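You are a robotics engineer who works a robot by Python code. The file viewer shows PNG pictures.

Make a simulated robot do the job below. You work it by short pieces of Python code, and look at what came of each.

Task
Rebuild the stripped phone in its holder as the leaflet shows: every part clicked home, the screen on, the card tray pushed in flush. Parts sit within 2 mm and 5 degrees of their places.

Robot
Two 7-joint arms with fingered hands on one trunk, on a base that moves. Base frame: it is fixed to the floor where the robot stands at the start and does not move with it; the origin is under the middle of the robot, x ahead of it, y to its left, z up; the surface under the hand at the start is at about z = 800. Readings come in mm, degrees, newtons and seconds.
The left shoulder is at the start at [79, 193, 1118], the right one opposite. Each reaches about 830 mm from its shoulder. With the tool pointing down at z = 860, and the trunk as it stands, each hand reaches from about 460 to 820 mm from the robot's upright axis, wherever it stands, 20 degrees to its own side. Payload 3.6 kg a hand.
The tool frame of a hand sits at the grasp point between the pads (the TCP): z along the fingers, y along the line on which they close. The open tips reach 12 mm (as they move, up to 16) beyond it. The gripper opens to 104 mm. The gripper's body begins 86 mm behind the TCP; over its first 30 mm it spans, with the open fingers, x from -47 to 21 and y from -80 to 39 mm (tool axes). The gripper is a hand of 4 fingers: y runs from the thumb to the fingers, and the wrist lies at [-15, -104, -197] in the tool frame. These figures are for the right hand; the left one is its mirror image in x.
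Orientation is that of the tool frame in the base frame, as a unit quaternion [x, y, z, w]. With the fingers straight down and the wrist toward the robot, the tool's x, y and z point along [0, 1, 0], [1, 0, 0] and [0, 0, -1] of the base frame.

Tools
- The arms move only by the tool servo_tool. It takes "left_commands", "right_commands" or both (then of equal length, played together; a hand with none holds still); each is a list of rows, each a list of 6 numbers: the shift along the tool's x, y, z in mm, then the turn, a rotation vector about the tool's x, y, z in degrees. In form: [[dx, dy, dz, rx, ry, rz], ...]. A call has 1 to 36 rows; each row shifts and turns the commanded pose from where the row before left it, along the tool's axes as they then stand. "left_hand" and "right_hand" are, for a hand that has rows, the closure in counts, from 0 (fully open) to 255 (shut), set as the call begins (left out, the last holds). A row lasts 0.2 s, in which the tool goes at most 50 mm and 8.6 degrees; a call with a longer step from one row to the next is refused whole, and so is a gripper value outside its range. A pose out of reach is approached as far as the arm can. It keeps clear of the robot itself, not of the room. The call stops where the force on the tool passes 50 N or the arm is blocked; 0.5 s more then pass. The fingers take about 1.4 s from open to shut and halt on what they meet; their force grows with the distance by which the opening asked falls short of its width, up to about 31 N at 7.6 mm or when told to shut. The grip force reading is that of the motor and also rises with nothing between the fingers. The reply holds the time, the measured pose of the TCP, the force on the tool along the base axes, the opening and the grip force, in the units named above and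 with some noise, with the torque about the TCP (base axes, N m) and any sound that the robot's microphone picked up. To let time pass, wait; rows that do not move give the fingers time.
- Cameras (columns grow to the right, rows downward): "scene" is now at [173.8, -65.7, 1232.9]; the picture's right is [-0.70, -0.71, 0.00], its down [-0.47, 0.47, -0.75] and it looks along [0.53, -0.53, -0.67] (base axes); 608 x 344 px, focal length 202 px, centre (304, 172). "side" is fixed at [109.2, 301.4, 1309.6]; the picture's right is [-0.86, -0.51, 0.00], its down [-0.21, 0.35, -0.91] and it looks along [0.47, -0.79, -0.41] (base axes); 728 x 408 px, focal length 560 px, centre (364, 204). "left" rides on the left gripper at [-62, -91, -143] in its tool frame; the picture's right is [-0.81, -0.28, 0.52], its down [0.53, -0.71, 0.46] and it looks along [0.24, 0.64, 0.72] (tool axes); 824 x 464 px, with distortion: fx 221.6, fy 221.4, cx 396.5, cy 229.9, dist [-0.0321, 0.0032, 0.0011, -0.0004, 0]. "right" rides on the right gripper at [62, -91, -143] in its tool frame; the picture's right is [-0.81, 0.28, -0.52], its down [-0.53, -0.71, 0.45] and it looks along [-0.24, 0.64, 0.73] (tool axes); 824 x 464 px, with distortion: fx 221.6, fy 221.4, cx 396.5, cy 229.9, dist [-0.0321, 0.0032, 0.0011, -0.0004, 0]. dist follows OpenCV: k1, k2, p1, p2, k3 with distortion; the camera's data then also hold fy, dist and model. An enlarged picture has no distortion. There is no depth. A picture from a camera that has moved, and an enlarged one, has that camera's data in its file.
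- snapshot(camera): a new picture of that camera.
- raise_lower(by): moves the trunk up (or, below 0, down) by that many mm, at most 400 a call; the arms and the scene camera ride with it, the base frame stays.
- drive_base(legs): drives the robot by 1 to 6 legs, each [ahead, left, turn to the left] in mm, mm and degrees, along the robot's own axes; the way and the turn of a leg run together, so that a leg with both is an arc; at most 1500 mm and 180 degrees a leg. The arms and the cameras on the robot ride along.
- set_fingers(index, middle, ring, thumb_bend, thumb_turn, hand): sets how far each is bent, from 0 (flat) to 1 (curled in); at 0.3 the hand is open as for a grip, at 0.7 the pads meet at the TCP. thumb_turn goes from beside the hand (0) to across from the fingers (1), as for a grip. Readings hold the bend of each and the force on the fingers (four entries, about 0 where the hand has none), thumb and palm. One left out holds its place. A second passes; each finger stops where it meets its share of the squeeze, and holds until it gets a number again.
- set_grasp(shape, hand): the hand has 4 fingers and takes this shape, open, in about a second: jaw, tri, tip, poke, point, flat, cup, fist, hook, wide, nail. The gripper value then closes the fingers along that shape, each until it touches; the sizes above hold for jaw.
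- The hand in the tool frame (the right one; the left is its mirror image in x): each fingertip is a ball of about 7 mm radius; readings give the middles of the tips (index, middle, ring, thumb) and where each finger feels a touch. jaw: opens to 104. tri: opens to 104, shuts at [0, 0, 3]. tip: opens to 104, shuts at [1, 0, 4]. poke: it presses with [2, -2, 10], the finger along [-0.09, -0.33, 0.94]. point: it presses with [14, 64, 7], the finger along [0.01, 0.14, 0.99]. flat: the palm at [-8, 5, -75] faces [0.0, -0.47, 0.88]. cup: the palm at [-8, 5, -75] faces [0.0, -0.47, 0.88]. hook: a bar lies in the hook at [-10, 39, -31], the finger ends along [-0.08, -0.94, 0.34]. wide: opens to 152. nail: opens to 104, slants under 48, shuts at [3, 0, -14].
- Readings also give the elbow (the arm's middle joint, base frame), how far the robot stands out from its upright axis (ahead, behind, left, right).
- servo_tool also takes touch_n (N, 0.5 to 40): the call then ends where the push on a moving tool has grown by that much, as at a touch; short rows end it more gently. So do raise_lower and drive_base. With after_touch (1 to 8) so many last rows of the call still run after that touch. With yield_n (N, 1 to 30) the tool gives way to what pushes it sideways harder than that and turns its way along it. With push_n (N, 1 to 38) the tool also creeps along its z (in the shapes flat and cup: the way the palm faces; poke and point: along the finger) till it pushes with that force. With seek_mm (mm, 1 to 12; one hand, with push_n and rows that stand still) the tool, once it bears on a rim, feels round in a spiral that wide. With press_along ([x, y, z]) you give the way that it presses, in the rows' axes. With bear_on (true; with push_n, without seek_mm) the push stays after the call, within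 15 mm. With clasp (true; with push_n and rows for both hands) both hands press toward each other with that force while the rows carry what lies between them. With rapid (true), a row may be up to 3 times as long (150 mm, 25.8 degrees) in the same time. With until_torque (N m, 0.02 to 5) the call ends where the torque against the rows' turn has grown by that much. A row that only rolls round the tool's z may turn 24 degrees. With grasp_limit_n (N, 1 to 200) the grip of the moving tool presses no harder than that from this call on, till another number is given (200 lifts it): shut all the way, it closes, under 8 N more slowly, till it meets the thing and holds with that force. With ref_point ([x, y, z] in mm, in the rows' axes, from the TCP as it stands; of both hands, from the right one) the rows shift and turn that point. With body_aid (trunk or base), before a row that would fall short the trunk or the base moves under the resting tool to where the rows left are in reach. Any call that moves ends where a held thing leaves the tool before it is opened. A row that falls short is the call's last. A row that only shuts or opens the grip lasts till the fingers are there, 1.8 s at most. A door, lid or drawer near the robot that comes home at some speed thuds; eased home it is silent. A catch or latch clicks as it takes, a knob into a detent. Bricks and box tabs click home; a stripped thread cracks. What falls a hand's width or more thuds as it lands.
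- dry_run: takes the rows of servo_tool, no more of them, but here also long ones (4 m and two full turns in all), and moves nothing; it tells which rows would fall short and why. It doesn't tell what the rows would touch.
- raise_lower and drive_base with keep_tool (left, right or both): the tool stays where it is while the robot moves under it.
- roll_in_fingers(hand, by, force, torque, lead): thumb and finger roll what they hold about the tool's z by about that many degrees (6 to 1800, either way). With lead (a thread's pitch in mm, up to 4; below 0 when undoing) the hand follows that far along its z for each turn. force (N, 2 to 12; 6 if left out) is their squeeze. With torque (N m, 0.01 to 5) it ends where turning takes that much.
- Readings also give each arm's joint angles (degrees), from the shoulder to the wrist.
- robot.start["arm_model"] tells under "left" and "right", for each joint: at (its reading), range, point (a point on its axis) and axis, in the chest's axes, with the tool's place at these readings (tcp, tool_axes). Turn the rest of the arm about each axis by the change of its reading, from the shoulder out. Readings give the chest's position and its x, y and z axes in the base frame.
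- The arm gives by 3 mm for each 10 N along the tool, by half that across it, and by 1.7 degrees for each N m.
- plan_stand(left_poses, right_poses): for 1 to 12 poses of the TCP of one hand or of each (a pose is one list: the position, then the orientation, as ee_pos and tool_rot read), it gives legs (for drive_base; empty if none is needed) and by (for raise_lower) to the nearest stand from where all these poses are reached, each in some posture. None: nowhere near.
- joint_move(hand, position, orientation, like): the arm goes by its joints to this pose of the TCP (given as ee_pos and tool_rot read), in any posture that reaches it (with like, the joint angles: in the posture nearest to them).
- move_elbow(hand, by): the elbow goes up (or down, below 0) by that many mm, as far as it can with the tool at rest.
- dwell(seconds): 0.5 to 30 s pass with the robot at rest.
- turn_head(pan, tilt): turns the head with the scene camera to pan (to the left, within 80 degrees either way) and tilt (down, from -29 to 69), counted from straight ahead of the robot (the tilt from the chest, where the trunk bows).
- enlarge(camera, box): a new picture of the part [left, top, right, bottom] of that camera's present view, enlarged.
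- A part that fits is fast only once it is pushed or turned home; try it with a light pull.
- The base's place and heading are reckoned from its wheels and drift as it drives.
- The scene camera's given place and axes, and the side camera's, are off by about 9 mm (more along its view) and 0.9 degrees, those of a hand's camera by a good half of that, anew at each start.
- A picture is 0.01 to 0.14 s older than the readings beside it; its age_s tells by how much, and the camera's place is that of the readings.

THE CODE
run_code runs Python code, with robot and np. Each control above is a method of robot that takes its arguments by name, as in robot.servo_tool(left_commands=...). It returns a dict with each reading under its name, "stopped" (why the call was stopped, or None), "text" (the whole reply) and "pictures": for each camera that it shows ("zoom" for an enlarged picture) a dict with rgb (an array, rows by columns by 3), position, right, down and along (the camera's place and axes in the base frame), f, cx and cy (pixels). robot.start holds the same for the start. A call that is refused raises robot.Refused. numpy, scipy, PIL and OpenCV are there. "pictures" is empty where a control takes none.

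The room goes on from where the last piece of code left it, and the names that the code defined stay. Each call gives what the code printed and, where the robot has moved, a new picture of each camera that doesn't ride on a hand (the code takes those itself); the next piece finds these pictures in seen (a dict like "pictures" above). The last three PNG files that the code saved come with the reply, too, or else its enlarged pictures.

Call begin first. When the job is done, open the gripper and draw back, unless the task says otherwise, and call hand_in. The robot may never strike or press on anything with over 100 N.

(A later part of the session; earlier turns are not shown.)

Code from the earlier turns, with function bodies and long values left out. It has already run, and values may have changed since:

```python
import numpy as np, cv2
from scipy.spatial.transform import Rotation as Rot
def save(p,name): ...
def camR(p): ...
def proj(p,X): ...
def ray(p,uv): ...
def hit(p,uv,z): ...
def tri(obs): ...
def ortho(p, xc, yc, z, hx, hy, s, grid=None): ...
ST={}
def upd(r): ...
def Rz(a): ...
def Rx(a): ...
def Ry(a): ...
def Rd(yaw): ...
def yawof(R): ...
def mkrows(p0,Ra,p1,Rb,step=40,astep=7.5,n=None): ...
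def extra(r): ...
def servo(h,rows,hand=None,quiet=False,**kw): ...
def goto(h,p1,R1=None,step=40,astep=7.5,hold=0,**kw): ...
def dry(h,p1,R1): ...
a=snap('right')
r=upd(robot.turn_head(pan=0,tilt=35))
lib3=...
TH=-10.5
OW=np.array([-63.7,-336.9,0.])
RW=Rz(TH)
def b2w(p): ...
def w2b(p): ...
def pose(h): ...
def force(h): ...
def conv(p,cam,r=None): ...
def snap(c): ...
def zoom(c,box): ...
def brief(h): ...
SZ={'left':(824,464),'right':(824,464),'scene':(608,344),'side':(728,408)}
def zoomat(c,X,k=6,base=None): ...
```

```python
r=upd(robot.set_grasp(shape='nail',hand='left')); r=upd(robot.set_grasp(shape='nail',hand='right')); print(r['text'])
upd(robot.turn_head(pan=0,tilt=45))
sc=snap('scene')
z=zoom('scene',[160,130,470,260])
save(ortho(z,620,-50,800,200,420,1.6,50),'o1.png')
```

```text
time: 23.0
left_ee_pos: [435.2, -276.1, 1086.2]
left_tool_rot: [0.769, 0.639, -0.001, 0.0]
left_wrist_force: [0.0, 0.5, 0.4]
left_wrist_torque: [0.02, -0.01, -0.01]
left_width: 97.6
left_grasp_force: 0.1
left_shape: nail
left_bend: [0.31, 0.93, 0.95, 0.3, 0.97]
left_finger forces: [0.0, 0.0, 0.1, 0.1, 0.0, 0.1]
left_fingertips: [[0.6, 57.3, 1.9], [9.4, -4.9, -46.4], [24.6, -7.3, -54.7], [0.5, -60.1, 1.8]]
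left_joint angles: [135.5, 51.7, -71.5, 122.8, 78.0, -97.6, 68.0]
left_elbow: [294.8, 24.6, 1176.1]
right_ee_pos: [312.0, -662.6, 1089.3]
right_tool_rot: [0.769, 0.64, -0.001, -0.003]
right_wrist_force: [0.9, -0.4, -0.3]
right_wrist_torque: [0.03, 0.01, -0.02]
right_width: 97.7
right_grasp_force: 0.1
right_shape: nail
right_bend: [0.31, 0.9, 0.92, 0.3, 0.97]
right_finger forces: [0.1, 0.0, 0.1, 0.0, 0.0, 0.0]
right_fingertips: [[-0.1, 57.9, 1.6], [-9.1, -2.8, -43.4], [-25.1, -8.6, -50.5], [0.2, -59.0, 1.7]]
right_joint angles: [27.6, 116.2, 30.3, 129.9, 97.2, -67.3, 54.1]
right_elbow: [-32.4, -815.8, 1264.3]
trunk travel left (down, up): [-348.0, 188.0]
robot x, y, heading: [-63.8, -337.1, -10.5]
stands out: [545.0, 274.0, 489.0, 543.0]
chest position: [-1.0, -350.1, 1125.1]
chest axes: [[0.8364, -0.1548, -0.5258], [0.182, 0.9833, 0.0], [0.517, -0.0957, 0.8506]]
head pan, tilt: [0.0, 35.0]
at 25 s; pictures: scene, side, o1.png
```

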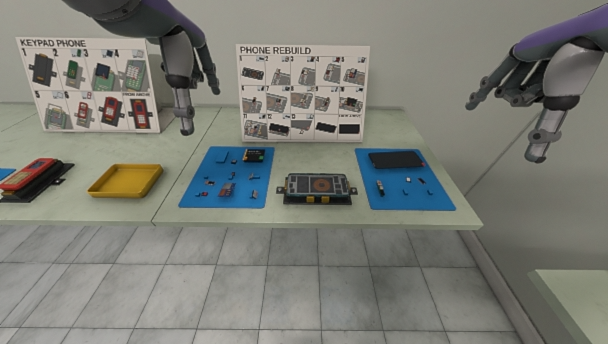

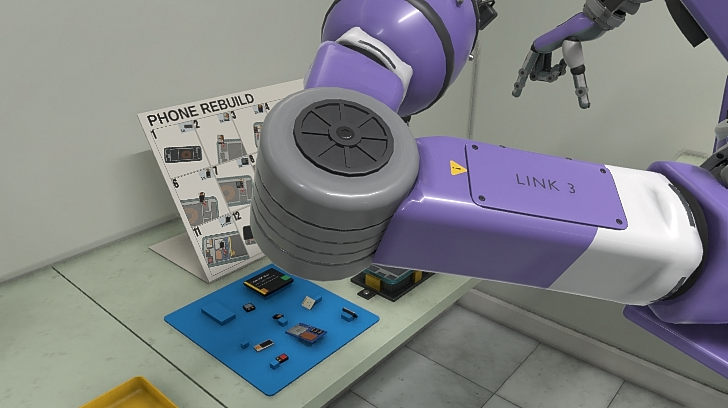

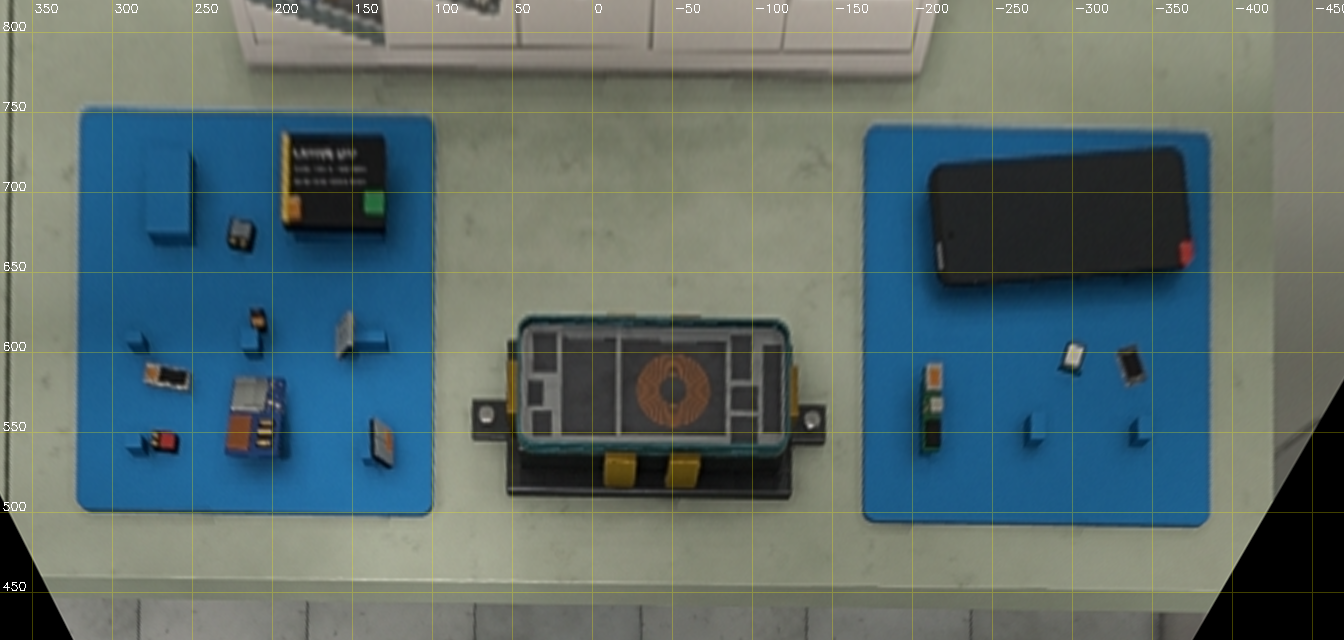

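```python
print(dry('left',[550,130,830],Rd(-90)))
print(dry('left',[550,130,830],Rd(90)))
print(dry('left',[560,20,840],Rd(0)))
print(dry('right',[560,20,840],Rd(90)))
print(dry('right',[560,20,840],Rd(-90)))
```

```text
every row is in reach
left fingertips at the last pose, as now bent (base frame): [[491.0, -366.0, 827.0], [511.0, -307.0, 876.0], [528.0, -307.0, 884.0], [513.0, -250.0, 827.0]]
every row is in reach
left fingertips at the last pose, as now bent (base frame): [[512.0, -252.0, 827.0], [492.0, -312.0, 876.0], [476.0, -312.0, 884.0], [491.0, -368.0, 827.0]]
every row is in reach
left fingertips at the last pose, as now bent (base frame): [[549.0, -430.0, 837.0], [489.0, -410.0, 886.0], [489.0, -394.0, 894.0], [433.0, -408.0, 836.0]]
right hand would fall short: row 6 (row 6: joint 1, 2 at its end (1 is at the shoulder); short by 45.0 mm and 10.0 degrees; another posture of the arm reaches the last pose; with body_aid the robot looks for a place from which the rows are in reach)
right fingertips at the last pose, as now bent (base frame): [[503.0, -362.0, 838.0], [500.0, -424.0, 887.0], [515.0, -430.0, 895.0], [481.0, -478.0, 838.0]]
right hand would fall short: row 4, 5, 6, 7 (row 4: joint 2, 6 at its end (1 is at the shoulder); short by 30.0 mm and 7.0 degrees; another posture of the arm reaches the last pose; with body_aid the robot looks for a place from which the rows are in reach)
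right fingertips at the last pose, as now bent (base frame): [[481.0, -476.0, 838.0], [483.0, -414.0, 887.0], [468.0, -408.0, 895.0], [503.0, -360.0, 838.0]]
at 27 s; pictures: scene, side
```

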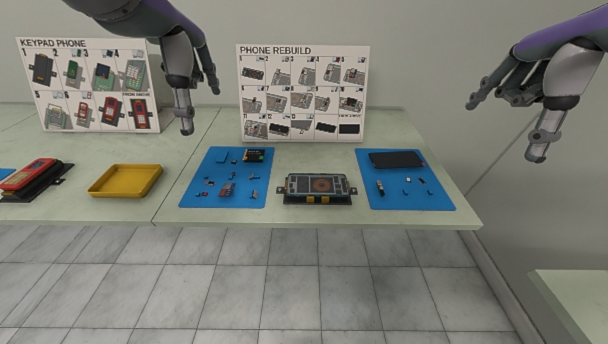

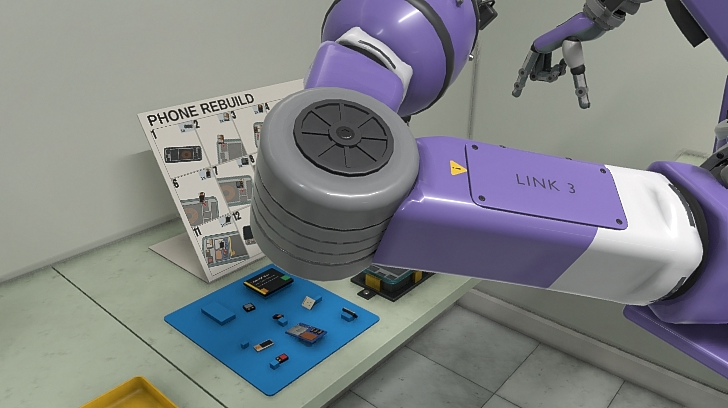

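```python
lib4=r'''
from scipy.optimize import least_squares
AM=robot.start['arm_model']
def fkc(h,q):
    m=AM[h]; R=np.eye(3); t=np.zeros(3); pts=[]
    for i in range(7):
        a=np.array(m['axis'][i]);a=a/np.linalg.norm(a); p=np.array(m['point'][i])
        pts.append(R@p+t)
        Ri=Rot.from_rotvec(a*np.radians(q[i]-m['at'][i])).as_matrix()
        t=t+R@(p-Ri@p); R=R@Ri
    return R@np.array(m['tcp'])+t, R@np.array(m['tool_axes']).T, pts
def chest():
    return b2w(ST['chest position']), RW.T@np.array(ST['chest axes']).T
def fk(h,q):
    p,R,pts=fkc(h,q); c,C=chest(); return c+C@p,C@R,[c+C@x for x in pts]
def ik(h,p,R,q0,w=0.02):
    rg=np.array(AM[h]['range']); mid=rg.mean(1); half=(rg[:,1]-rg[:,0])/2
    def f(q):
        a,A,_=fk(h,q)
        return np.r_[a-p,np.degrees(Rot.from_matrix(R.T@A).as_rotvec())*3,w*20*((q-mid)/half)**3]
    s=least_squares(f,np.clip(q0,rg[:,0]+1,rg[:,1]-1),bounds=(rg[:,0],rg[:,1]),max_nfev=60)
    return s.x,np.linalg.norm(s.fun[:6]),np.min(np.minimum(s.x-rg[:,0],rg[:,1]-s.x))
'''
open('lib4.py','w').write(lib4); exec(lib4)
for h in('left','right'):
    print(fk(h,ST[h+'_joint angles'])[0],pose(h)[0])
rng=np.random.default_rng(0)
for h,p in(('left',[560,20,835]),('left',[600,220,810]),('right',[560,-100,835])):
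  for yaw in(-135,-90,0,90,135):
    sols=[]
    rg=np.array(AM[h]['range'])
    for k in range(6):
        q,e,m=ik(h,np.array(p,float),Rd(yaw),rng.uniform(rg[:,0],rg[:,1])*0.8)
        if e<1 and not any(np.abs(q-s[0]).max()<15 for s in sols): sols.append((q,m))
    for q,m in sols: print(h,p,yaw,np.round(q),round(m),np.round(fk(h,q)[2][3]))
```

```text
[ 479.803  149.362 1083.21 ] [ 479.466  150.699 1086.2  ]
[ 429.443 -252.857 1087.399] [ 428.861 -251.762 1089.2  ]
left [560, 20, 835] -135 [ 119.    9. -106.   43.  -43.   87.   73.] 28 [ 393.  213. 1092.]
left [560, 20, 835] -135 [100.   5. -51.  43. -94. 106.  80.] 9 [ 379.  198. 1018.]
left [560, 20, 835] -135 [ 131.  -23.  146.   43. -115.  -94. -144.] 0 [ 375.   84. 1137.]
left [560, 20, 835] -90 [ 87.  19. -44.  77.  77. -85. -49.] 30 [339. 275. 958.]
left [560, 20, 835] -90 [ 97.  26. -65.  77. -88.  72. 132.] 40 [ 351.  306. 1005.]
left [560, 20, 835] -90 [109.  29. -84.  77. -73.  61. 130.] 42 [ 361.  318. 1053.]
left [560, 20, 835] 0 [ 119.   26. -102.  104. -133.   73.  -91.] 31 [ 372.  305. 1096.]
left [560, 20, 835] 0 [  64.   -0.  -29.  104.   -3. -100.   29.] 15 [267. 175. 863.]
left [560, 20, 835] 90 [ 123.   -3. -110.   61.   84. -106.  153.] 9 [ 391.  148. 1111.]
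left [600, 220, 810] -90 [ 98.  37. -63.  54. 104. -82. -81.] 33 [ 328.  360. 1022.]
left [600, 220, 810] -90 [112.  40. -94.  54. 128. -71. -86.] 36 [ 336.  368. 1070.]
left [600, 220, 810] -90 [ 91.  33. -43.  54. -91.  90. 100.] 25 [327. 344. 994.]
left [600, 220, 810] -90 [118. -11. 107.  54. 109.  99.  46.] 12 [ 391.  159. 1086.]
left [600, 220, 810] -90 [107.  40. -82.  54. -62.  75.  97.] 40 [ 332.  367. 1051.]
left [600, 220, 810] 0 [ 86.  50. -61. 100.  42. -68.  48.] 44 [268. 414. 999.]
left [600, 220, 810] 0 [ 66. -20.  28. 100. 164.  88. 150.] 0 [272.  98. 884.]
left [600, 220, 810] 0 [ 99.  53. -79. 100.  46. -61.  55.] 44 [ 278.  423. 1039.]
left [600, 220, 810] 0 [-44. 134.  49. 100.  52. -41.  78.] 13 [ 310.  402. 1154.]
left [600, 220, 810] 0 [ 62. -11.  18. 100.  -8. -91. -20.] 12 [262. 142. 864.]
left [600, 220, 810] 90 [ 123.   23. -114.   72. -106.   96.  -40.] 19 [ 378.  291. 1109.]
left [600, 220, 810] 90 [ 110.   26.  -90.   72.   55. -108.  134.] 7 [ 368.  301. 1053.]
left [600, 220, 810] 90 [  75.  -12.    3.   72.  -52. -110.   75.] 5 [312. 126. 913.]
left [600, 220, 810] 90 [  75.  -16.    8.   72.  122.  107. -107.] 7 [310. 111. 917.]
left [600, 220, 810] 135 [ 115.    8. -107.   30.   87. -110.  155.] 5 [ 391.  209. 1072.]
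left [600, 220, 810] 135 [ 117.    8. -112.   30.  -88.  108.  -25.] 7 [ 392.  207. 1076.]
left [600, 220, 810] 135 [ 105.  -18.   63.   30.  -95. -108.  122.] 5 [ 376.  118. 1039.]
right [560, -100, 835] 0 [ 56. -10.  -7. 110. -12. -98.   3.] 13 [ 234. -135.  847.]
right [560, -100, 835] 0 [ 87.  36. -62. 110.  33. -87.  61.] 28 [ 308. -357.  973.]
right [560, -100, 835] 0 [ 71.  25. -40. 110.  21. -95.  44.] 20 [ 283. -310.  905.]
right [560, -100, 835] 0 [105.  40. -85. 110.  41. -77.  74.] 34 [ 328. -374. 1045.]
right [560, -100, 835] 0 [ 123.   39. -107.  110. -133.   67.  -95.] 31 [ 342. -369. 1113.]
right [560, -100, 835] 90 [-50. 145.  60.  79. -39.  48. 108.] 2 [ 350. -352. 1139.]
right [560, -100, 835] 90 [ 96.  36. -63.  79. -83.  75. 124.] 40 [ 329. -355. 1010.]
right [560, -100, 835] 90 [  82.   25.  -34.   79. -103.   92.  124.] 23 [ 319. -311.  948.]
right [560, -100, 835] 90 [ 86.  29. -43.  79.  84. -86. -55.] 29 [ 322. -329.  967.]
right [560, -100, 835] 135 [116.  20. -95.  49. -54.  92.  72.] 23 [ 382. -275. 1080.]
right [560, -100, 835] 135 [104.  18. -65.  49. -79. 103.  76.] 12 [ 375. -268. 1032.]
right [560, -100, 835] 135 [ 111.   20.  -83.   49.  116.  -96. -106.] 19 [ 379. -275. 1060.]
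at 27 s; pictures: none, as the robot has not moved
```

```python
CAMOFF={'left':np.array([-62,-91,-143.]),'right':np.array([62,-91,-143.])}
r=goto('left',[640,280,920],Rd(0),hand=170)
print(ST['left_joint angles'],ST['left_fingertips'])
a=snap('left'); save(a,'a.png')
z=zoomat('left',[570,230,803],3,a); save(z,'z0.png')
print({k:v for k,v in z.items() if k!='rgb'})
print({k:v for k,v in a.items() if k!='rgb'})
```

```text
left t=31.1 p=[640.8 281.3 921.4] yaw=-0.1 z=[-0.003 -0.    -1.   ] F=[-0.2  0.1 -0.6] w=34.4 g=0.0 ff=[0.0, 0.1, 0.1, 0.1, 0.0, 0.0] stop=None left joints allow a turn about the tool's z of: [80.0, -120.0]
[115.2, 55.3, -79.6, 89.5, 64.6, -64.6, 37.6] [[-2.2, 24.2, -13.8], [9.4, -4.9, -46.4], [24.6, -7.3, -54.7], [-1.3, -25.7, -14.4]]
{'position': array([ 549.749,  219.255, 1063.3  ]), 'right': array([-0.275, -0.811, -0.516]), 'down': array([-0.713,  0.532, -0.456]), 'along': array([ 0.644,  0.243, -0.725]), 'f': 611.7, 'cx': 37.1, 'cy': -108.1, 'age_s': 0.033, 'cam': 'left', 'tp': array([640.77 , 281.281, 921.4  ]), 'tR': array([[ 0.001,  1.   , -0.003],
       [ 1.   , -0.001, -0.   ],
       [-0.   , -0.003, -1.   ]]), 'tips': array([[ -2.2,  24.2, -13.8],
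       [  9.4,  -4.9, -46.4],
       [ 24.6,  -7.3, -54.7],
       [ -1.3, -25.7, -14.4]])}
{'position': array([ 549.553,  219.219, 1063.8  ]), 'right': array([-0.277, -0.811, -0.516]), 'down': array([-0.713,  0.533, -0.455]), 'along': array([ 0.644,  0.242, -0.726]), 'f': 221.6, 'cx': 396.5, 'cy': 229.9, 'fy': 221.4, 'dist': array([-0.032,  0.003,  0.001, -0.   ,  0.   ]), 'model': 'radial', 'age_s': 0.029, 'cam': 'left', 'tp': array([640.77 , 281.281, 921.4  ]), 'tR': array([[ 0.001,  1.   , -0.003],
       [ 1.   , -0.001, -0.   ],
       [-0.   , -0.003, -1.   ]]), 'tips': array([[ -2.2,  24.2, -13.8],
       [  9.4,  -4.9, -46.4],
       [ 24.6,  -7.3, -54.7],
       [ -1.3, -25.7, -14.4]])}
at 32 s; pictures: scene, side, a.png, z0.png
```

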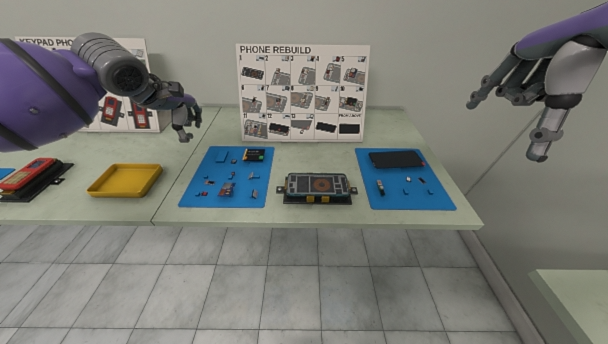

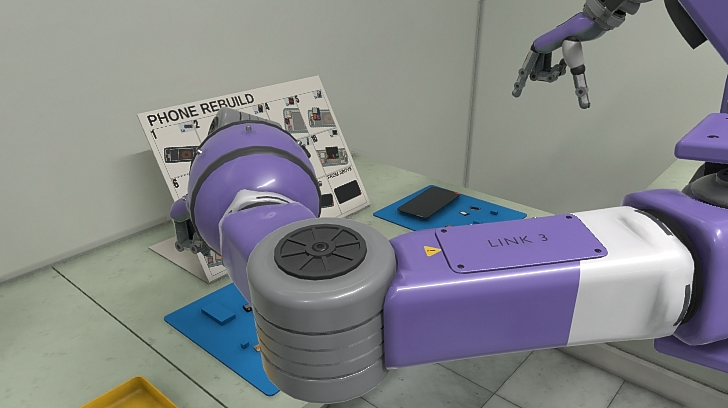

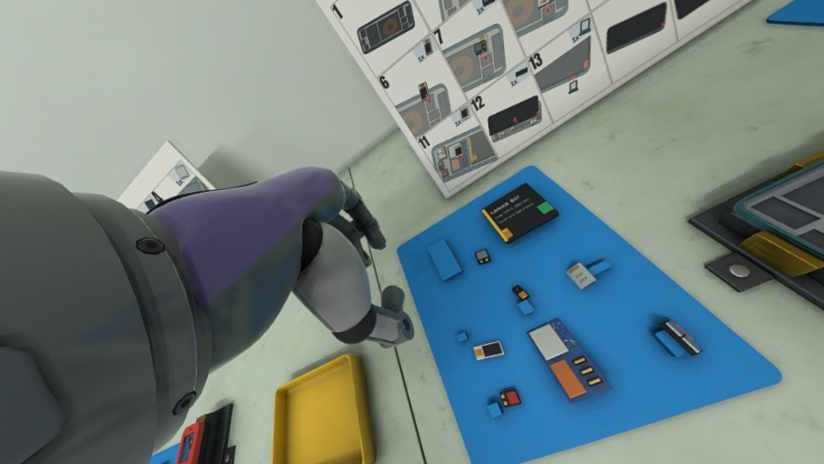

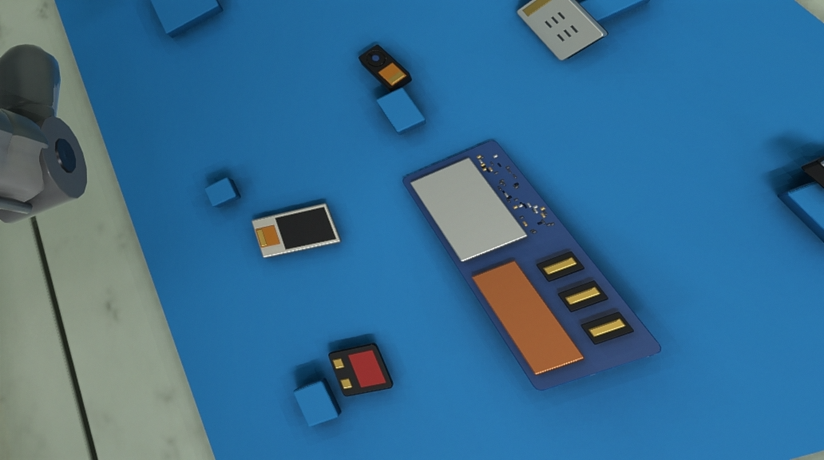

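```python
r=robot.snapshot(camera='left'); print(r.keys(), r['text'])
for i in range(4):
    r=upd(robot.dwell(seconds=0.5)); 
    z=zoomat('left',[570,230,803],6,a)
    g=cv2.cvtColor(z['rgb'],cv2.COLOR_RGB2GRAY).astype(np.float32)
    if i==0: g0=g
    print(ST['time'],pose('left')[0],ST['left_tool_rot'],z['position'],z['along'],cv2.phaseCorrelate(g0,g)[0],ST['chest position'])
print(repr(r['left_tool_rot']),repr(r['left_ee_pos']))
```

```text
dict_keys(['stopped', 'text', 'taken', 'pictures']) taken
34.4 [640.475 281.227 921.7  ] [0.769, 0.64, 0.0, 0.0] [ 549.669  219.139 1063.5  ] [ 0.645  0.243 -0.725] (0.0, 0.0) [-0.1, -348.8, 1124.7]
35.2 [640.475 281.227 921.7  ] [0.769, 0.64, 0.0, 0.0] [ 549.669  219.139 1063.5  ] [ 0.645  0.243 -0.725] (-0.07782473075423013, 0.02822999016117933) [-0.1, -348.8, 1124.7]
36.0 [640.475 281.227 921.7  ] [0.769, 0.64, 0.0, 0.0] [ 549.669  219.139 1063.5  ] [ 0.644  0.243 -0.725] (0.02585758017283979, 0.03702796735186098) [-0.1, -348.8, 1124.7]
36.8 [640.475 281.227 921.7  ] [0.769, 0.64, 0.0, 0.0] [ 549.669  219.139 1063.5  ] [ 0.645  0.243 -0.725] (-0.05652768451955126, -0.008198829418205378) [-0.1, -348.8, 1124.7]
[0.769, 0.64, 0.0, 0.0] [617.3, -177.1, 921.7]
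at 37 s; pictures: scene, side, 056_zoom.png, 058_zoom.png, 060_zoom.png
```

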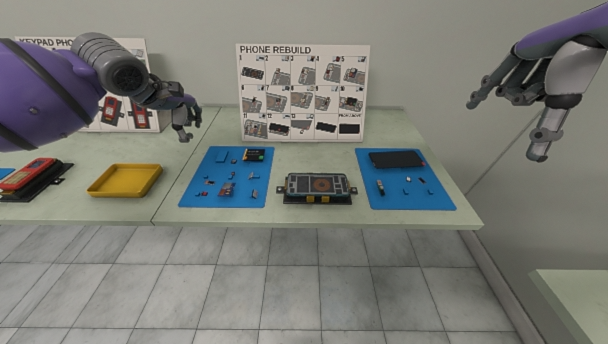

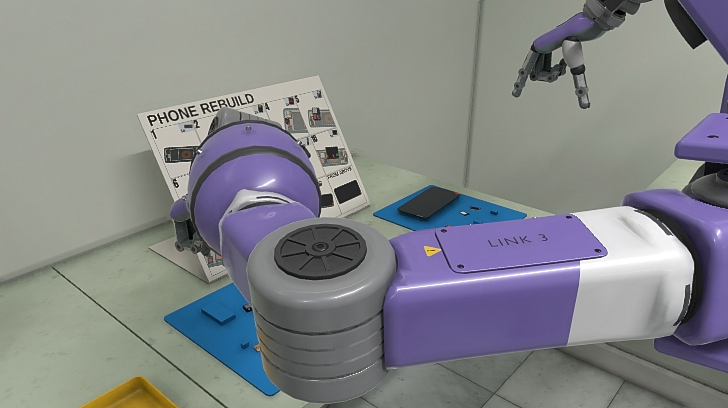

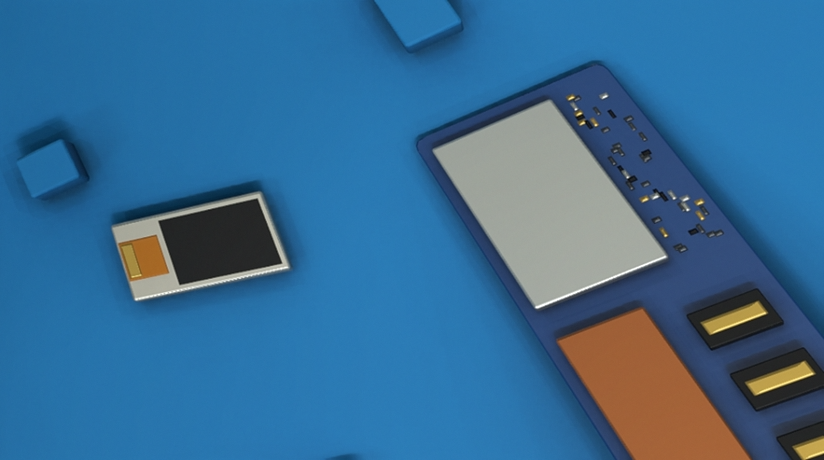

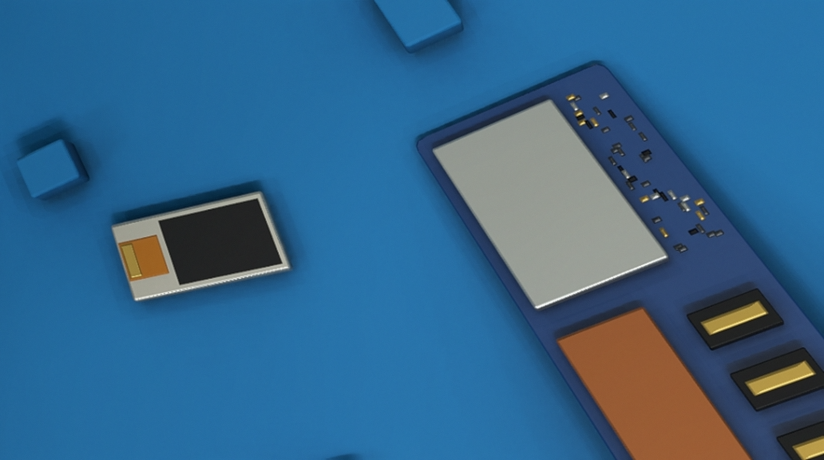

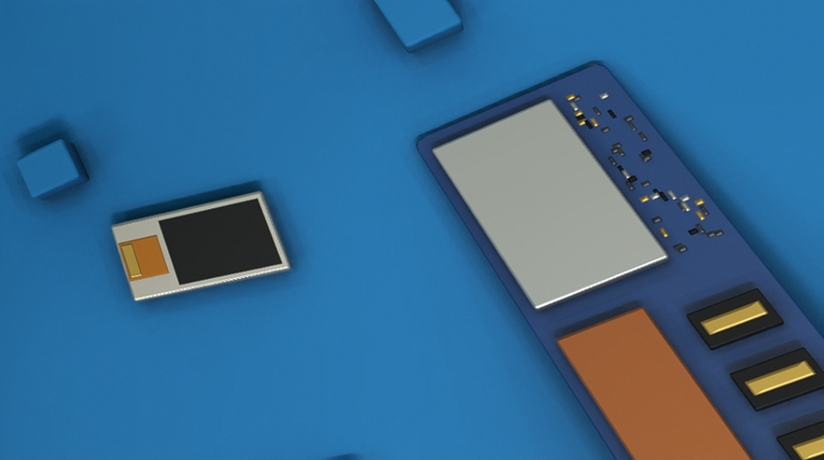

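```python
def rest(t=0.6): return upd(robot.dwell(seconds=t))
def inview(a,X,m=25):
    u,v=proj(a,X); c=(np.asarray(X)-a['position'])@camR(a).T
    W,H=SZ[a['cam']]
    return c[2]>0 and m<u<W-m and m<v<H-m
CAL={'left':[],'right':[]}
TG={'board':[565,212,808],'batt':[695,162,815],'ph':[560,10,828],'leaf':[800,120,860],'p2':[545,130,808],'p3':[615,208,806],'p8':[610,155,806],'p4':[545,268,805]}
def collect(h,tg,k=5):
    rest(); a=snap(h); d={'full':a}
    for n,X in tg.items():
        if inview(a,X): d[n]=zoomat(h,X,3 if n in('leaf','ph','ph2','scr') else k,a)
    CAL[h].append(d); return d
def place_cam(h,target,tt,R):
    return np.asarray(target,float)-R@np.asarray(tt,float)
collect('left',TG)
for yaw,tt in[(0,(-70,-20,80)),(35,(-60,-60,90)),(60,(-80,-30,100)),(-40,(-90,-60,80)),(-90,(-60,-70,85)),(-110,(-90,0,90))]:
    R=Rd(yaw); p=place_cam('left',[580,200,805],tt,R)
    t=dry('left',p,R)
    if 'every row' not in t: print(yaw,p,t); continue
    goto('left',p,R); d=collect('left',TG); print(list(d),ST['left_joint angles'])
ims=[cv2.resize(d['full']['rgb'],(412,232)) for d in CAL['left']]
while len(ims)%3: ims.append(ims[0]*0)
save(np.vstack([np.hstack(ims[i:i+3]) for i in range(0,len(ims),3)]),'a.png')
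```

```text
left t=42.1 p=[599.3 269.2 883.6] yaw=0.0 z=[ 0.003  0.    -1.   ] F=[ 0.4 -0.1  0.2] w=35.6 g=0.0 ff=[0.0, 0.0, 0.0, 0.0, 0.0, 0.1] stop=None left joints allow a turn about the tool's z of: [110.0, -150.0]
['full', 'board', 'batt', 'ph', 'leaf', 'p2', 'p3', 'p8', 'p4'] [110.1, 60.4, -81.7, 101.3, 58.0, -62.3, 47.2]
left t=46.3 p=[594.8 282.8 893.7] yaw=35.0 z=[ 0.002  0.006 -1.   ] F=[-0.5  0.2  0.9] w=35.6 g=0.1 ff=[0.1, 0.0, 0.0, 0.0, 0.1, 0.1] stop=None left joints allow a turn about the tool's z of: [150.0, -110.0]
['full', 'board', 'batt', 'leaf', 'p2', 'p3', 'p8', 'p4'] [112.5, 54.2, -82.3, 102.3, 47.7, -86.7, 83.3]
left t=49.9 p=[527.8 266.9 905.8] yaw=60.2 z=[ 0.006 -0.001 -1.   ] F=[ 0.4 -0.4  0.5] w=35.6 g=0.0 ff=[0.0, 0.0, 0.0, 0.1, 0.1, 0.1] stop=None left joints allow a turn about the tool's z of: [260.0, -70.0]
['full', 'board', 'batt', 'leaf', 'p2', 'p3', 'p8', 'p4'] [114.0, 51.8, -82.7, 112.7, 52.5, -110.2, 113.6]
left t=55.4 p=[683.6 228.  883.4] yaw=-40.1 z=[-0.004 -0.005 -1.   ] F=[-0.1  0.5 -0.3] w=35.6 g=0.1 ff=[0.0, 0.1, 0.0, 0.0, 0.0, 0.0] stop=None left joints allow a turn about the tool's z of: [30.0, -130.0]
['full', 'board', 'batt', 'ph', 'leaf', 'p2', 'p3', 'p8', 'p4'] [111.2, 41.1, -76.5, 61.4, 94.8, -57.7, -24.8]
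left t=59.7 p=[638.6 131.1 890.8] yaw=-90.3 z=[ 0.001  0.008 -1.   ] F=[ 0.5 -0.1  0.8] w=35.6 g=0.1 ff=[0.1, 0.1, 0.1, 0.1, 0.0, 0.1] stop=None left joints allow a turn about the tool's z of: [10.0, -200.0]
['full', 'board', 'batt', 'ph', 'leaf', 'p2', 'p3', 'p8', 'p4'] [112.1, 25.5, -71.9, 46.3, 108.8, -82.2, -72.4]
-110 [664.572 169.218 895.   ] left hand would fall short: row 2 (row 2: the arm is stretched; short by 25.0 mm and 10.0 degrees; no clear posture reaches the last pose from here; it does with the base 100.0 mm ahead and 0.0 to the left; it does with the tool turned by [8.0, -29.0, 0.0] degrees about the base axes; with body_aid the robot looks for a place from which the rows are in reach)
left fingertips at the last pose, as now bent (base frame): [[606.0, -312.0, 909.0], [631.0, -293.0, 942.0], [646.0, -298.0, 950.0], [633.0, -270.0, 910.0]]
at 62 s; pictures: scene, side, a.png
```

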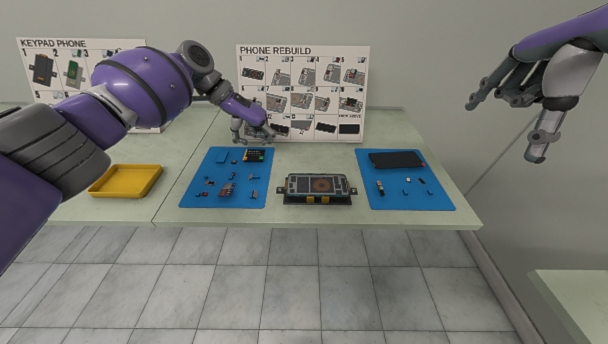

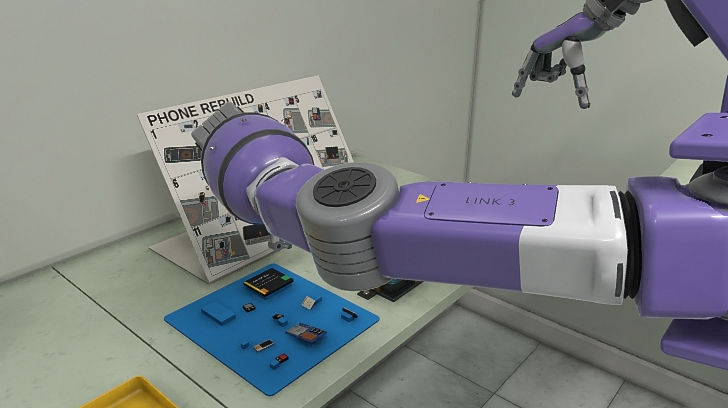

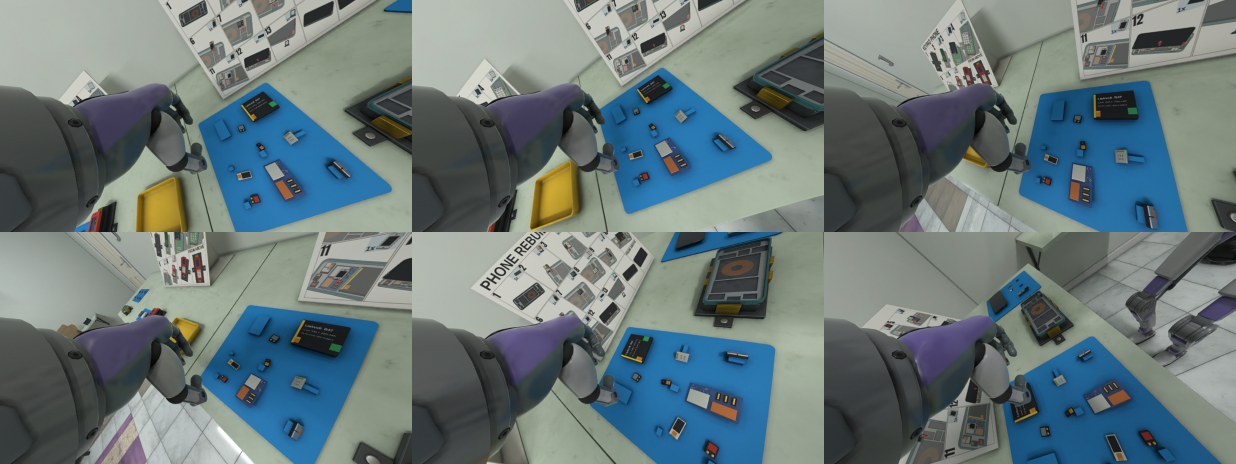

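```python
TG={'board':[565,212,808],'batt':[695,162,815],'ph':[560,10,828],'ph2':[560,-85,828],'leaf':[800,120,860],'pl':[560,30,828],'pr':[560,-95,828],'p2':[545,130,808],'p8':[610,155,806]}
for R,tg,tt in[(Rd(-90),[560,20,828],(-60,-70,70)),(Rd(-70),[560,-85,828],(-60,-60,70)),(Rd(0),[560,-85,828],(-62,-70,70)),(Rd(0),[560,20,828],(-62,-70,70)),(Rd(45),[560,-20,828],(-62,-60,80)),(Ry(-25)@Rd(0),[560,50,828],(-62,-90,90)),(Rx(-25)@Rd(-30),[560,100,818],(-62,-30,110)),(Rx(20)@Rd(0),[560,100,818],(-90,-30,100))]:
    p=place_cam('left',tg,tt,R)
    if p[2]<885: print('low',p); p[2]=885
    t=dry('left',p,R)
    if 'every row' not in t: print(p,t); continue
    goto('left',p,R); d=collect('left',TG); print(list(d),ST['left_joint angles'])
ims=[cv2.resize(d['full']['rgb'],(412,232)) for d in CAL['left'][6:]]
while len(ims)%3: ims.append(ims[0]*0)
save(np.vstack([np.hstack(ims[i:i+3]) for i in range(0,len(ims),3)]),'a.png')
```

```text
left t=65.8 p=[620.  -50.5 898.5] yaw=-90.2 z=[ 0.004  0.    -1.   ] F=[ 0.7 -0.4 -0.3] w=35.5 g=0.0 ff=[0.0, 0.0, 0.1, 0.0, 0.0, 0.0] stop=None left joints allow a turn about the tool's z of: [10.0, -160.0]
['full', 'ph', 'ph2', 'pl', 'pr'] [113.6, 9.0, -75.5, 49.3, 104.8, -71.7, -55.3]
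left t=69.0 p=[ 638.3 -122.1  898.4] yaw=-69.7 z=[ 0.001 -0.004 -1.   ] F=[-0.4  0.   0.3] w=35.5 g=0.0 ff=[0.0, 0.0, 0.0, 0.0, 0.0, 0.0] stop=None left joints allow a turn about the tool's z of: [10.0, -100.0]
['full', 'ph2', 'pr'] [117.0, 1.1, -82.4, 47.4, 98.0, -58.4, -28.5]
left t=72.9 p=[630.3 -22.3 897.9] yaw=0.3 z=[-0.004  0.001 -1.   ] F=[ 0.1  0.5 -0.6] w=35.5 g=0.0 ff=[0.1, 0.0, 0.0, 0.1, 0.0, 0.1] stop=None left joints allow a turn about the tool's z of: [100.0, -70.0]
['full', 'board', 'batt', 'ph', 'ph2', 'leaf', 'pl', 'pr', 'p2', 'p8'] [126.1, 15.1, -98.6, 83.4, 59.0, -71.3, 75.9]
left t=76.9 p=[629.4  81.5 898.9] yaw=-0.1 z=[-0.003  0.003 -1.   ] F=[ 0.6  0.3 -0.1] w=35.5 g=0.0 ff=[0.0, 0.0, 0.0, 0.0, 0.0, 0.1] stop=None left joints allow a turn about the tool's z of: [110.0, -100.0]
['full', 'board', 'batt', 'ph', 'ph2', 'leaf', 'pl', 'pr', 'p2', 'p8'] [126.1, 31.9, -99.6, 93.3, 58.5, -66.9, 70.4]
left t=81.3 p=[558.1  67.8 907.4] yaw=45.0 z=[ 0.003  0.001 -1.   ] F=[-0.4  0.2 -0.5] w=35.5 g=0.1 ff=[0.1, 0.0, 0.1, 0.1, 0.0, 0.1] stop=None left joints allow a turn about the tool's z of: [240.0, -80.0]
['full', 'board', 'batt', 'ph', 'ph2', 'leaf', 'pl', 'pr', 'p2', 'p8'] [125.6, 21.0, -97.6, 98.7, 61.3, -102.9, 120.4]
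left t=86.1 p=[604.8 109.3 948.3] yaw=-0.0 z=[ 0.423 -0.002 -0.906] F=[ 0.1  0.3 -0.3] w=35.5 g=0.1 ff=[0.0, 0.0, 0.1, 0.0, 0.1, 0.0] stop=None left joints allow a turn about the tool's z of: [60.0, -100.0]
['full', 'board', 'batt', 'ph', 'ph2', 'leaf', 'pl', 'pr', 'p2', 'p8'] [130.9, 43.5, -109.2, 119.3, 25.0, -69.8, 96.0]
left t=91.0 p=[617.  184.6 903.5] yaw=-27.8 z=[ 0.002 -0.419 -0.908] F=[ 0.1 -0.2 -1. ] w=35.5 g=0.1 ff=[0.0, 0.0, 0.0, 0.1, 0.0, 0.1] stop=None left joints allow a turn about the tool's z of: [70.0, -10.0]
['full', 'board', 'batt', 'ph', 'ph2', 'leaf', 'pl', 'pr', 'p2', 'p8'] [124.7, 56.6, -106.7, 86.4, 127.5, -29.1, -17.0]
left t=96.1 p=[588.9 151.1 940.3] yaw=0.1 z=[-0.002  0.342 -0.94 ] F=[-0.   0.6  1.1] w=35.5 g=0.1 ff=[0.1, 0.1, 0.1, 0.0, 0.1, 0.0] stop=None left joints allow a turn about the tool's z of: [140.0, -120.0]
['full', 'board', 'batt', 'ph', 'leaf', 'pl', 'p2', 'p8'] [145.9, 30.7, -120.7, 103.9, 63.9, -73.5, 72.0]
at 99 s; pictures: scene, side, a.png
```

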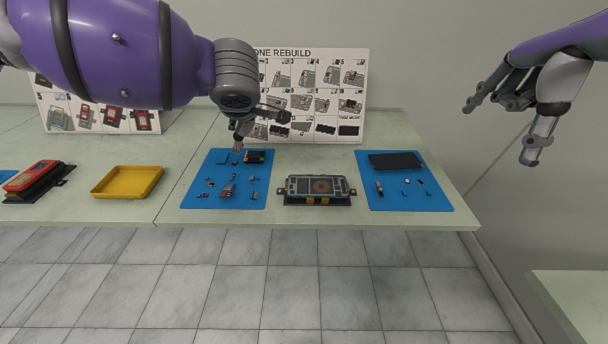

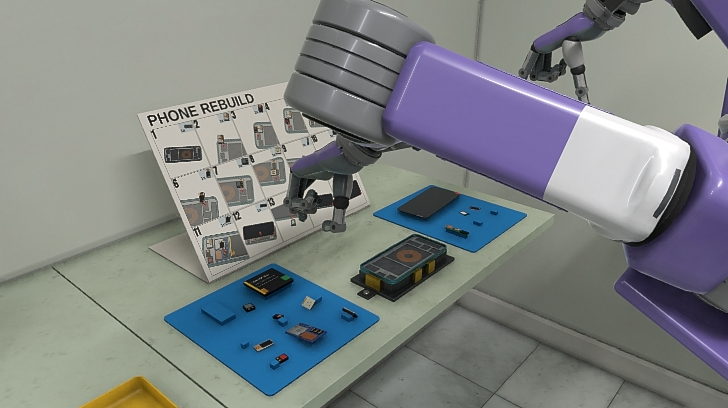

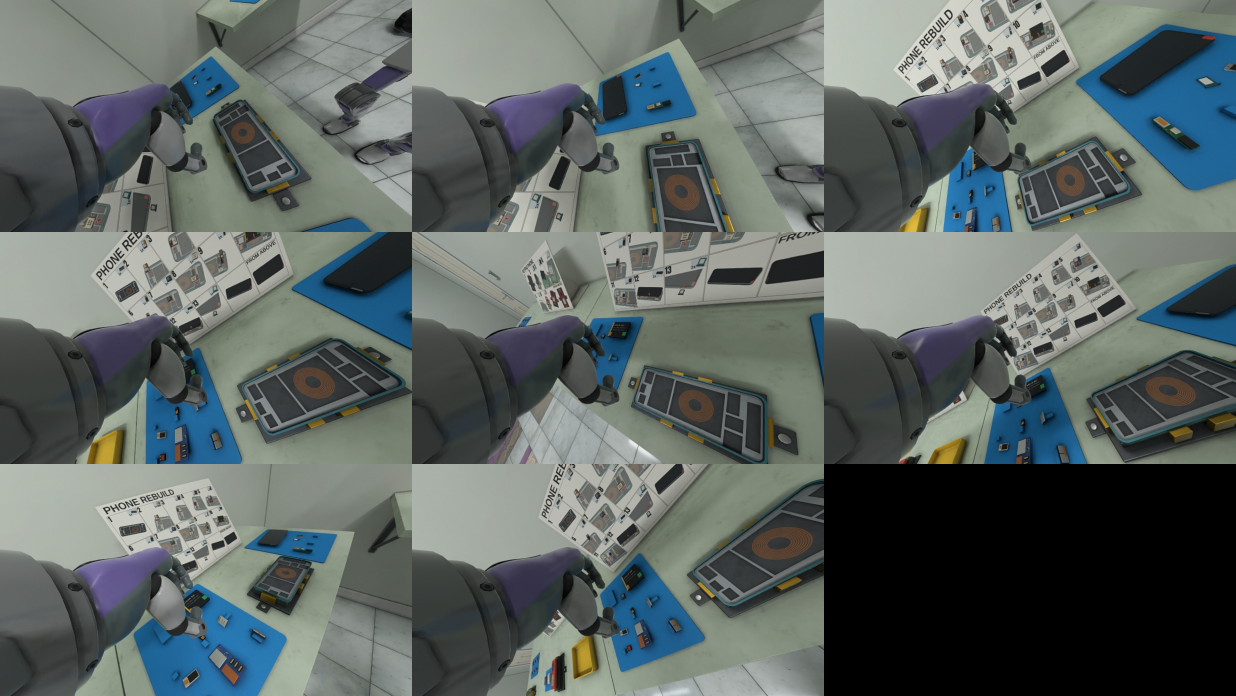

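```python
lib5=r'''
HE={'left':np.zeros(6),'right':np.zeros(6),'scene':np.zeros(6),'side':np.zeros(6)}
def fix(p,he=None):
    if p.get('fixed'): return p
    he=HE[p['cam']] if he is None else he
    R=camR(p); q=dict(p); R2=Rot.from_rotvec(np.radians(he[3:])).as_matrix()@R
    q['position']=p['position']+R.T@he[:3]; q['right'],q['down'],q['along']=R2; q['fixed']=True
    return q
sift=cv2.SIFT_create(3000,contrastThreshold=0.02)
def feats(p,X,half,s):
    im=ortho(p,X[0],X[1],X[2],half,half,s); g=cv2.cvtColor(im,cv2.COLOR_RGB2GRAY)
    m=cv2.erode((im.max(2)>0).astype(np.uint8),np.ones((15,15)))
    k,d=sift.detectAndCompute(g,m)
    if d is None: return None
    pts=np.array([a.pt for a in k])+0.5-0.25
    W=np.stack([X[0]+half-pts[:,1]/s,X[1]+half-pts[:,0]/s,np.full(len(pts),X[2])],1)
    c=(W-p['position'])@camR(p).T; c/=np.linalg.norm(c,axis=1)[:,None]
    return W,c,d,np.array([a.angle for a in k])
def pairs(views,TGs,maxd=14):
    out=[]
    for n,(X,half,s) in TGs.items():
        F=[(i,d[n],feats(d[n],X,half,s)) for i,d in enumerate(views) if n in d]
        F=[f for f in F if f[2] is not None and len(f[2][0])>10]
        for a in range(len(F)):
            for b in range(a+1,len(F)):
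                A=F[a][2];B=F[b][2]
                m=cv2.BFMatcher().knnMatch(A[2],B[2],k=2)
                ii=np.array([[x.queryIdx,x.trainIdx] for x,y in m if x.distance<0.75*y.distance]).reshape(-1,2)
                if len(ii)<6: continue
                ok=(np.linalg.norm(A[0][ii[:,0]]-B[0][ii[:,1]],axis=1)<maxd)&(np.abs((A[3][ii[:,0]]-B[3][ii[:,1]]+180)%360-180)<20)
                ii=ii[ok]
                if len(ii)<6: continue
                M,inl=cv2.estimateAffine2D(A[0][ii[:,0],:2].astype(np.float32),B[0][ii[:,1],:2].astype(np.float32),ransacReprojThreshold=0.5)
                if M is None or inl.sum()<6: continue
                ii=ii[inl[:,0]>0][:25]
                out.append((n,F[a][0],F[b][0],F[a][1],F[b][1],A[1][ii[:,0]],B[1][ii[:,1]]))
    return out
def pres(pr,hea,heb):
    n,i,j,pa,pb,ca,cb=pr
    a=fix(pa,hea);b=fix(pb,heb); da=ca@camR(a); db=cb@camR(b)
    nn=np.cross(da,db); nn/=np.linalg.norm(nn,axis=1)[:,None]
    return nn@(a['position']-b['position'])
def ptri(pr,hea,heb):
    n,i,j,pa,pb,ca,cb=pr
    a=fix(pa,hea);b=fix(pb,heb); da=ca@camR(a); db=cb@camR(b); w=b['position']-a['position']
    c=(da*db).sum(1); t=((da@w)-c*(db@w))/(1-c*c)
    return a['position']+da*t[:,None]
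'''
open('lib5.py','w').write(lib5); exec(lib5)
TGs={'board':([560,212,808],40,7),'batt':([690,162,815],42,7),'pl':([555,15,826],45,7),'pr':([555,-85,826],45,7),'p8':([605,155,806],30,7),'p4':([555,268,805],30,7)}
PR=pairs(CAL['left'],TGs)
from collections import Counter
print(len(PR),Counter(p[0] for p in PR))
f=lambda x: np.concatenate([pres(p,x,x) for p in PR])
print(np.std(f(np.zeros(6))))
s=least_squares(f,np.zeros(6),loss='soft_l1',f_scale=0.2); print(s.x,np.std(s.fun),np.median(np.abs(s.fun)))
J=s.jac; print(np.sqrt(np.diag(np.linalg.inv(J.T@J)))*0.2*5)
for n in TGs:
    print(n,[(p[1],p[2],round(float(np.median(pres(p,s.x,s.x))),2),round(float(np.median(ptri(p,s.x,s.x)[:,2])),1)) for p in PR if p[0]==n][:30])
```

```text
181 Counter({'batt': 64, 'board': 50, 'p8': 23, 'pr': 19, 'p4': 15, 'pl': 10})
1.5444031375766867
[-1.359 -2.417  1.989  0.292 -0.565  0.036] 1.1715639135702658 0.7324265212431454
[0.375 0.355 0.295 0.059 0.064 0.038]
board [(0, 1, 0.61, 809.3), (0, 2, -1.7, 812.0), (0, 3, 0.24, 813.2), (0, 4, -0.39, 804.5), (0, 5, -2.16, 793.7), (0, 9, 0.08, 808.1), (0, 11, 0.11, 810.5), (0, 12, 2.68, 802.5), (0, 13, -0.37, 809.5), (1, 2, -1.03, 803.1), (1, 3, -0.31, 810.5), (1, 4, -0.06, 808.3), (1, 5, -1.44, 803.4), (1, 8, -1.06, 806.3), (1, 9, 0.14, 808.2), (1, 11, -0.5, 809.3), (1, 12, -0.34, 789.9), (1, 13, -0.42, 807.7), (2, 3, 1.25, 800.3), (2, 4, -1.39, 811.5), (2, 5, -0.82, 802.4), (2, 9, 1.58, 805.6), (2, 11, 1.21, 808.9), (2, 12, 0.02, 799.6), (2, 13, 0.82, 806.8), (3, 4, 0.25, 809.9), (3, 5, 0.54, 802.8), (3, 8, -1.07, 808.3), (3, 9, 0.11, 807.4), (3, 11, -0.22, 811.3)]
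batt [(0, 1, 0.2, 819.0), (0, 2, -1.42, 824.1), (0, 3, 0.42, 820.8), (0, 4, 0.24, 810.4), (0, 5, -1.02, 738.0), (0, 8, -1.26, 816.0), (0, 9, 0.29, 816.9), (0, 10, 0.2, 815.6), (0, 11, -0.41, 819.2), (0, 12, 2.74, 810.3), (0, 13, -0.63, 817.0), (1, 2, -1.03, 813.5), (1, 3, -0.08, 820.5), (1, 4, -0.43, 816.7), (1, 5, -1.73, 812.5), (1, 8, -0.59, 815.9), (1, 9, 0.68, 817.1), (1, 10, 0.98, 815.9), (1, 11, -0.52, 818.7), (1, 12, -1.55, 796.8), (1, 13, -0.22, 816.6), (2, 3, 1.71, 813.2), (2, 4, -1.39, 818.8), (2, 5, -0.9, 810.7), (2, 8, 0.44, 816.0), (2, 9, 1.92, 816.5), (2, 10, 1.93, 815.4), (2, 11, 0.76, 818.2), (2, 12, -0.44, 806.0), (2, 13, 0.81, 815.9)]
pl [(6, 9, 1.54, 829.7), (8, 9, -0.67, 824.5), (8, 10, -0.62, 830.6), (8, 13, -0.12, 828.6), (9, 10, 0.21, 824.1), (9, 11, 0.32, 828.5), (9, 13, -0.53, 834.0), (10, 11, 1.58, 825.2), (10, 13, 0.84, 806.9), (11, 13, 1.39, 827.2)]
pr [(6, 7, -0.41, 829.6), (6, 8, 0.73, 826.6), (6, 9, 1.61, 829.9), (6, 10, 0.96, 825.7), (6, 11, 1.08, 826.1), (6, 12, -0.24, 820.9), (7, 8, 1.02, 819.1), (7, 9, -1.46, 824.6), (7, 10, -1.78, 830.0), (8, 9, -0.28, 823.9), (8, 10, -0.37, 827.6), (8, 11, 0.91, 825.4), (8, 12, -0.45, 822.6), (9, 10, -0.0, 821.1), (9, 11, 0.1, 828.7), (9, 12, -0.12, 822.0), (10, 11, 1.44, 827.1), (10, 12, -0.07, 823.3), (11, 12, -2.21, 823.3)]
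p8 [(0, 1, 0.26, 810.2), (0, 2, -1.66, 813.8), (0, 3, 0.23, 811.4), (0, 4, -0.13, 807.0), (0, 5, -1.53, 786.6), (0, 12, 2.68, 801.2), (1, 2, -1.14, 804.3), (1, 3, -0.34, 810.3), (1, 4, -0.25, 812.0), (1, 5, -1.74, 808.2), (1, 12, -0.85, 787.5), (2, 3, 1.41, 803.1), (2, 4, -1.44, 809.8), (2, 5, -0.9, 804.2), (2, 12, 0.07, 797.0), (3, 4, 0.21, 811.9), (3, 5, 0.5, 801.0), (3, 12, 0.34, 800.6), (4, 5, -1.27, 827.2), (4, 12, 2.52, 814.7), (5, 12, 5.94, 799.1), (9, 13, 0.32, 816.6), (11, 13, 1.37, 814.4)]
p4 [(0, 1, 0.91, 809.7), (0, 2, -1.68, 812.3), (0, 3, 0.27, 811.0), (0, 4, -0.63, 802.9), (0, 5, -2.62, 800.9), (1, 2, -0.64, 802.1), (1, 3, 0.12, 807.7), (1, 4, 0.22, 807.8), (1, 5, -0.95, 802.4), (2, 3, 0.97, 794.1), (2, 4, -1.35, 810.7), (2, 5, -0.74, 802.0), (3, 4, 0.23, 807.9), (3, 5, 0.35, 800.8), (4, 5, -1.24, 826.9)]
at 99 s; pictures: none, as the robot has not moved
```

```python
QL=np.array([[115.2,55.3,-79.6,89.5,64.6,-64.6,37.6],[110.1,60.4,-81.7,101.3,58.0,-62.3,47.2],[112.5,54.2,-82.3,102.3,47.7,-86.7,83.3],[114.0,51.8,-82.7,112.7,52.5,-110.2,113.6],[111.2,41.1,-76.5,61.4,94.8,-57.7,-24.8],[112.1,25.5,-71.9,46.3,108.8,-82.2,-72.4],[113.6,9.0,-75.5,49.3,104.8,-71.7,-55.3],[117.0,1.1,-82.4,47.4,98.0,-58.4,-28.5],[126.1,15.1,-98.6,83.4,59.0,-71.3,75.9],[126.1,31.9,-99.6,93.3,58.5,-66.9,70.4],[125.6,21.0,-97.6,98.7,61.3,-102.9,120.4],[130.9,43.5,-109.2,119.3,25.0,-69.8,96.0],[124.7,56.6,-106.7,86.4,127.5,-29.1,-17.0],[145.9,30.7,-120.7,103.9,63.9,-73.5,72.0]])
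V=CAL['left']; N=len(V)
# joint jacobians as camera-frame corrections
def jac_cam(h,q,p):
    R=camR(p); a,A,_=fk(h,q); J=np.zeros((6,7))
    for k in range(7):
        q2=np.array(q,float); q2[k]+=0.1; b,B,_=fk(h,q2)
        w=Rot.from_matrix(B@A.T).as_rotvec()/0.1; v=(b-a)/0.1+np.cross(w,p['position']-p['tp'])
        J[:3,k]=R@v; J[3:,k]=-np.degrees(R@w)
    return J
JL=[jac_cam('left',QL[i],V[i]['full']) for i in range(N)]
def f2(x):
    H=[x[:6]+JL[i]@x[6:13] for i in range(N)]
    return np.concatenate([pres(p,H[p[1]],H[p[2]]) for p in PR]+[x[6:13]*0.5])
s2=least_squares(f2,np.zeros(13),loss='soft_l1',f_scale=0.2); print(s2.x,np.std(s2.fun),np.median(np.abs(s2.fun)))
def f3(x):
    D=x[6:].reshape(N,6); H=x[:6]+D
    return np.concatenate([pres(p,H[p[1]],H[p[2]]) for p in PR]+[(D*np.array([.2,.2,.2,1,1,1])).ravel()])
s3=least_squares(f3,np.zeros(6+6*N),loss='soft_l1',f_scale=0.2,max_nfev=15); print(s3.x[:6],np.std(s3.fun),np.median(np.abs(s3.fun)))
for i,d in enumerate(s3.x[6:].reshape(N,6)):
    R=camR(V[i]['full']); print(i,R.T@d[:3],-R.T@d[3:])
```

```text
[  5.623  19.248   3.182  -3.695   0.536 -16.532   5.553   0.288  -0.103   0.076  -0.117   0.335  17.021] 1.1000953050078823 0.6542763929620433
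[ 0.394 -1.202  4.007  0.295 -0.459  0.216] 0.37972956504057925 0.038548112441099236
0 [ 0.088 -0.256  0.433] [0.085 0.037 0.012]
1 [ 0.512 -0.476 -0.862] [-0.06  -0.007  0.09 ]
2 [-1.317 -0.351 -0.046] [-0.118  0.102  0.014]
3 [-0.137 -1.396  0.394] [ 0.039 -0.023 -0.034]
4 [-0.03  -0.655  0.152] [ 0.026 -0.022  0.01 ]
5 [-0.855 -1.981  0.381] [-0.059 -0.026  0.009]
6 [-0.086  1.588  0.588] [ 0.001 -0.037 -0.034]
7 [-0.212  0.867  0.425] [0.086 0.032 0.116]
8 [ 0.279  1.577 -0.95 ] [ 0.122 -0.076  0.12 ]
9 [0.705 0.905 1.297] [-0.077  0.068 -0.082]
10 [0.285 1.208 0.134] [ 0.111 -0.043 -0.044]
11 [-0.835  0.382 -1.   ] [-0.095 -0.008 -0.047]
12 [ 0.818 -1.193  0.818] [-0.133 -0.014 -0.023]
13 [ 0.23   0.082 -0.678] [ 0.068  0.081 -0.121]
at 99 s; pictures: none, as the robot has not moved
```

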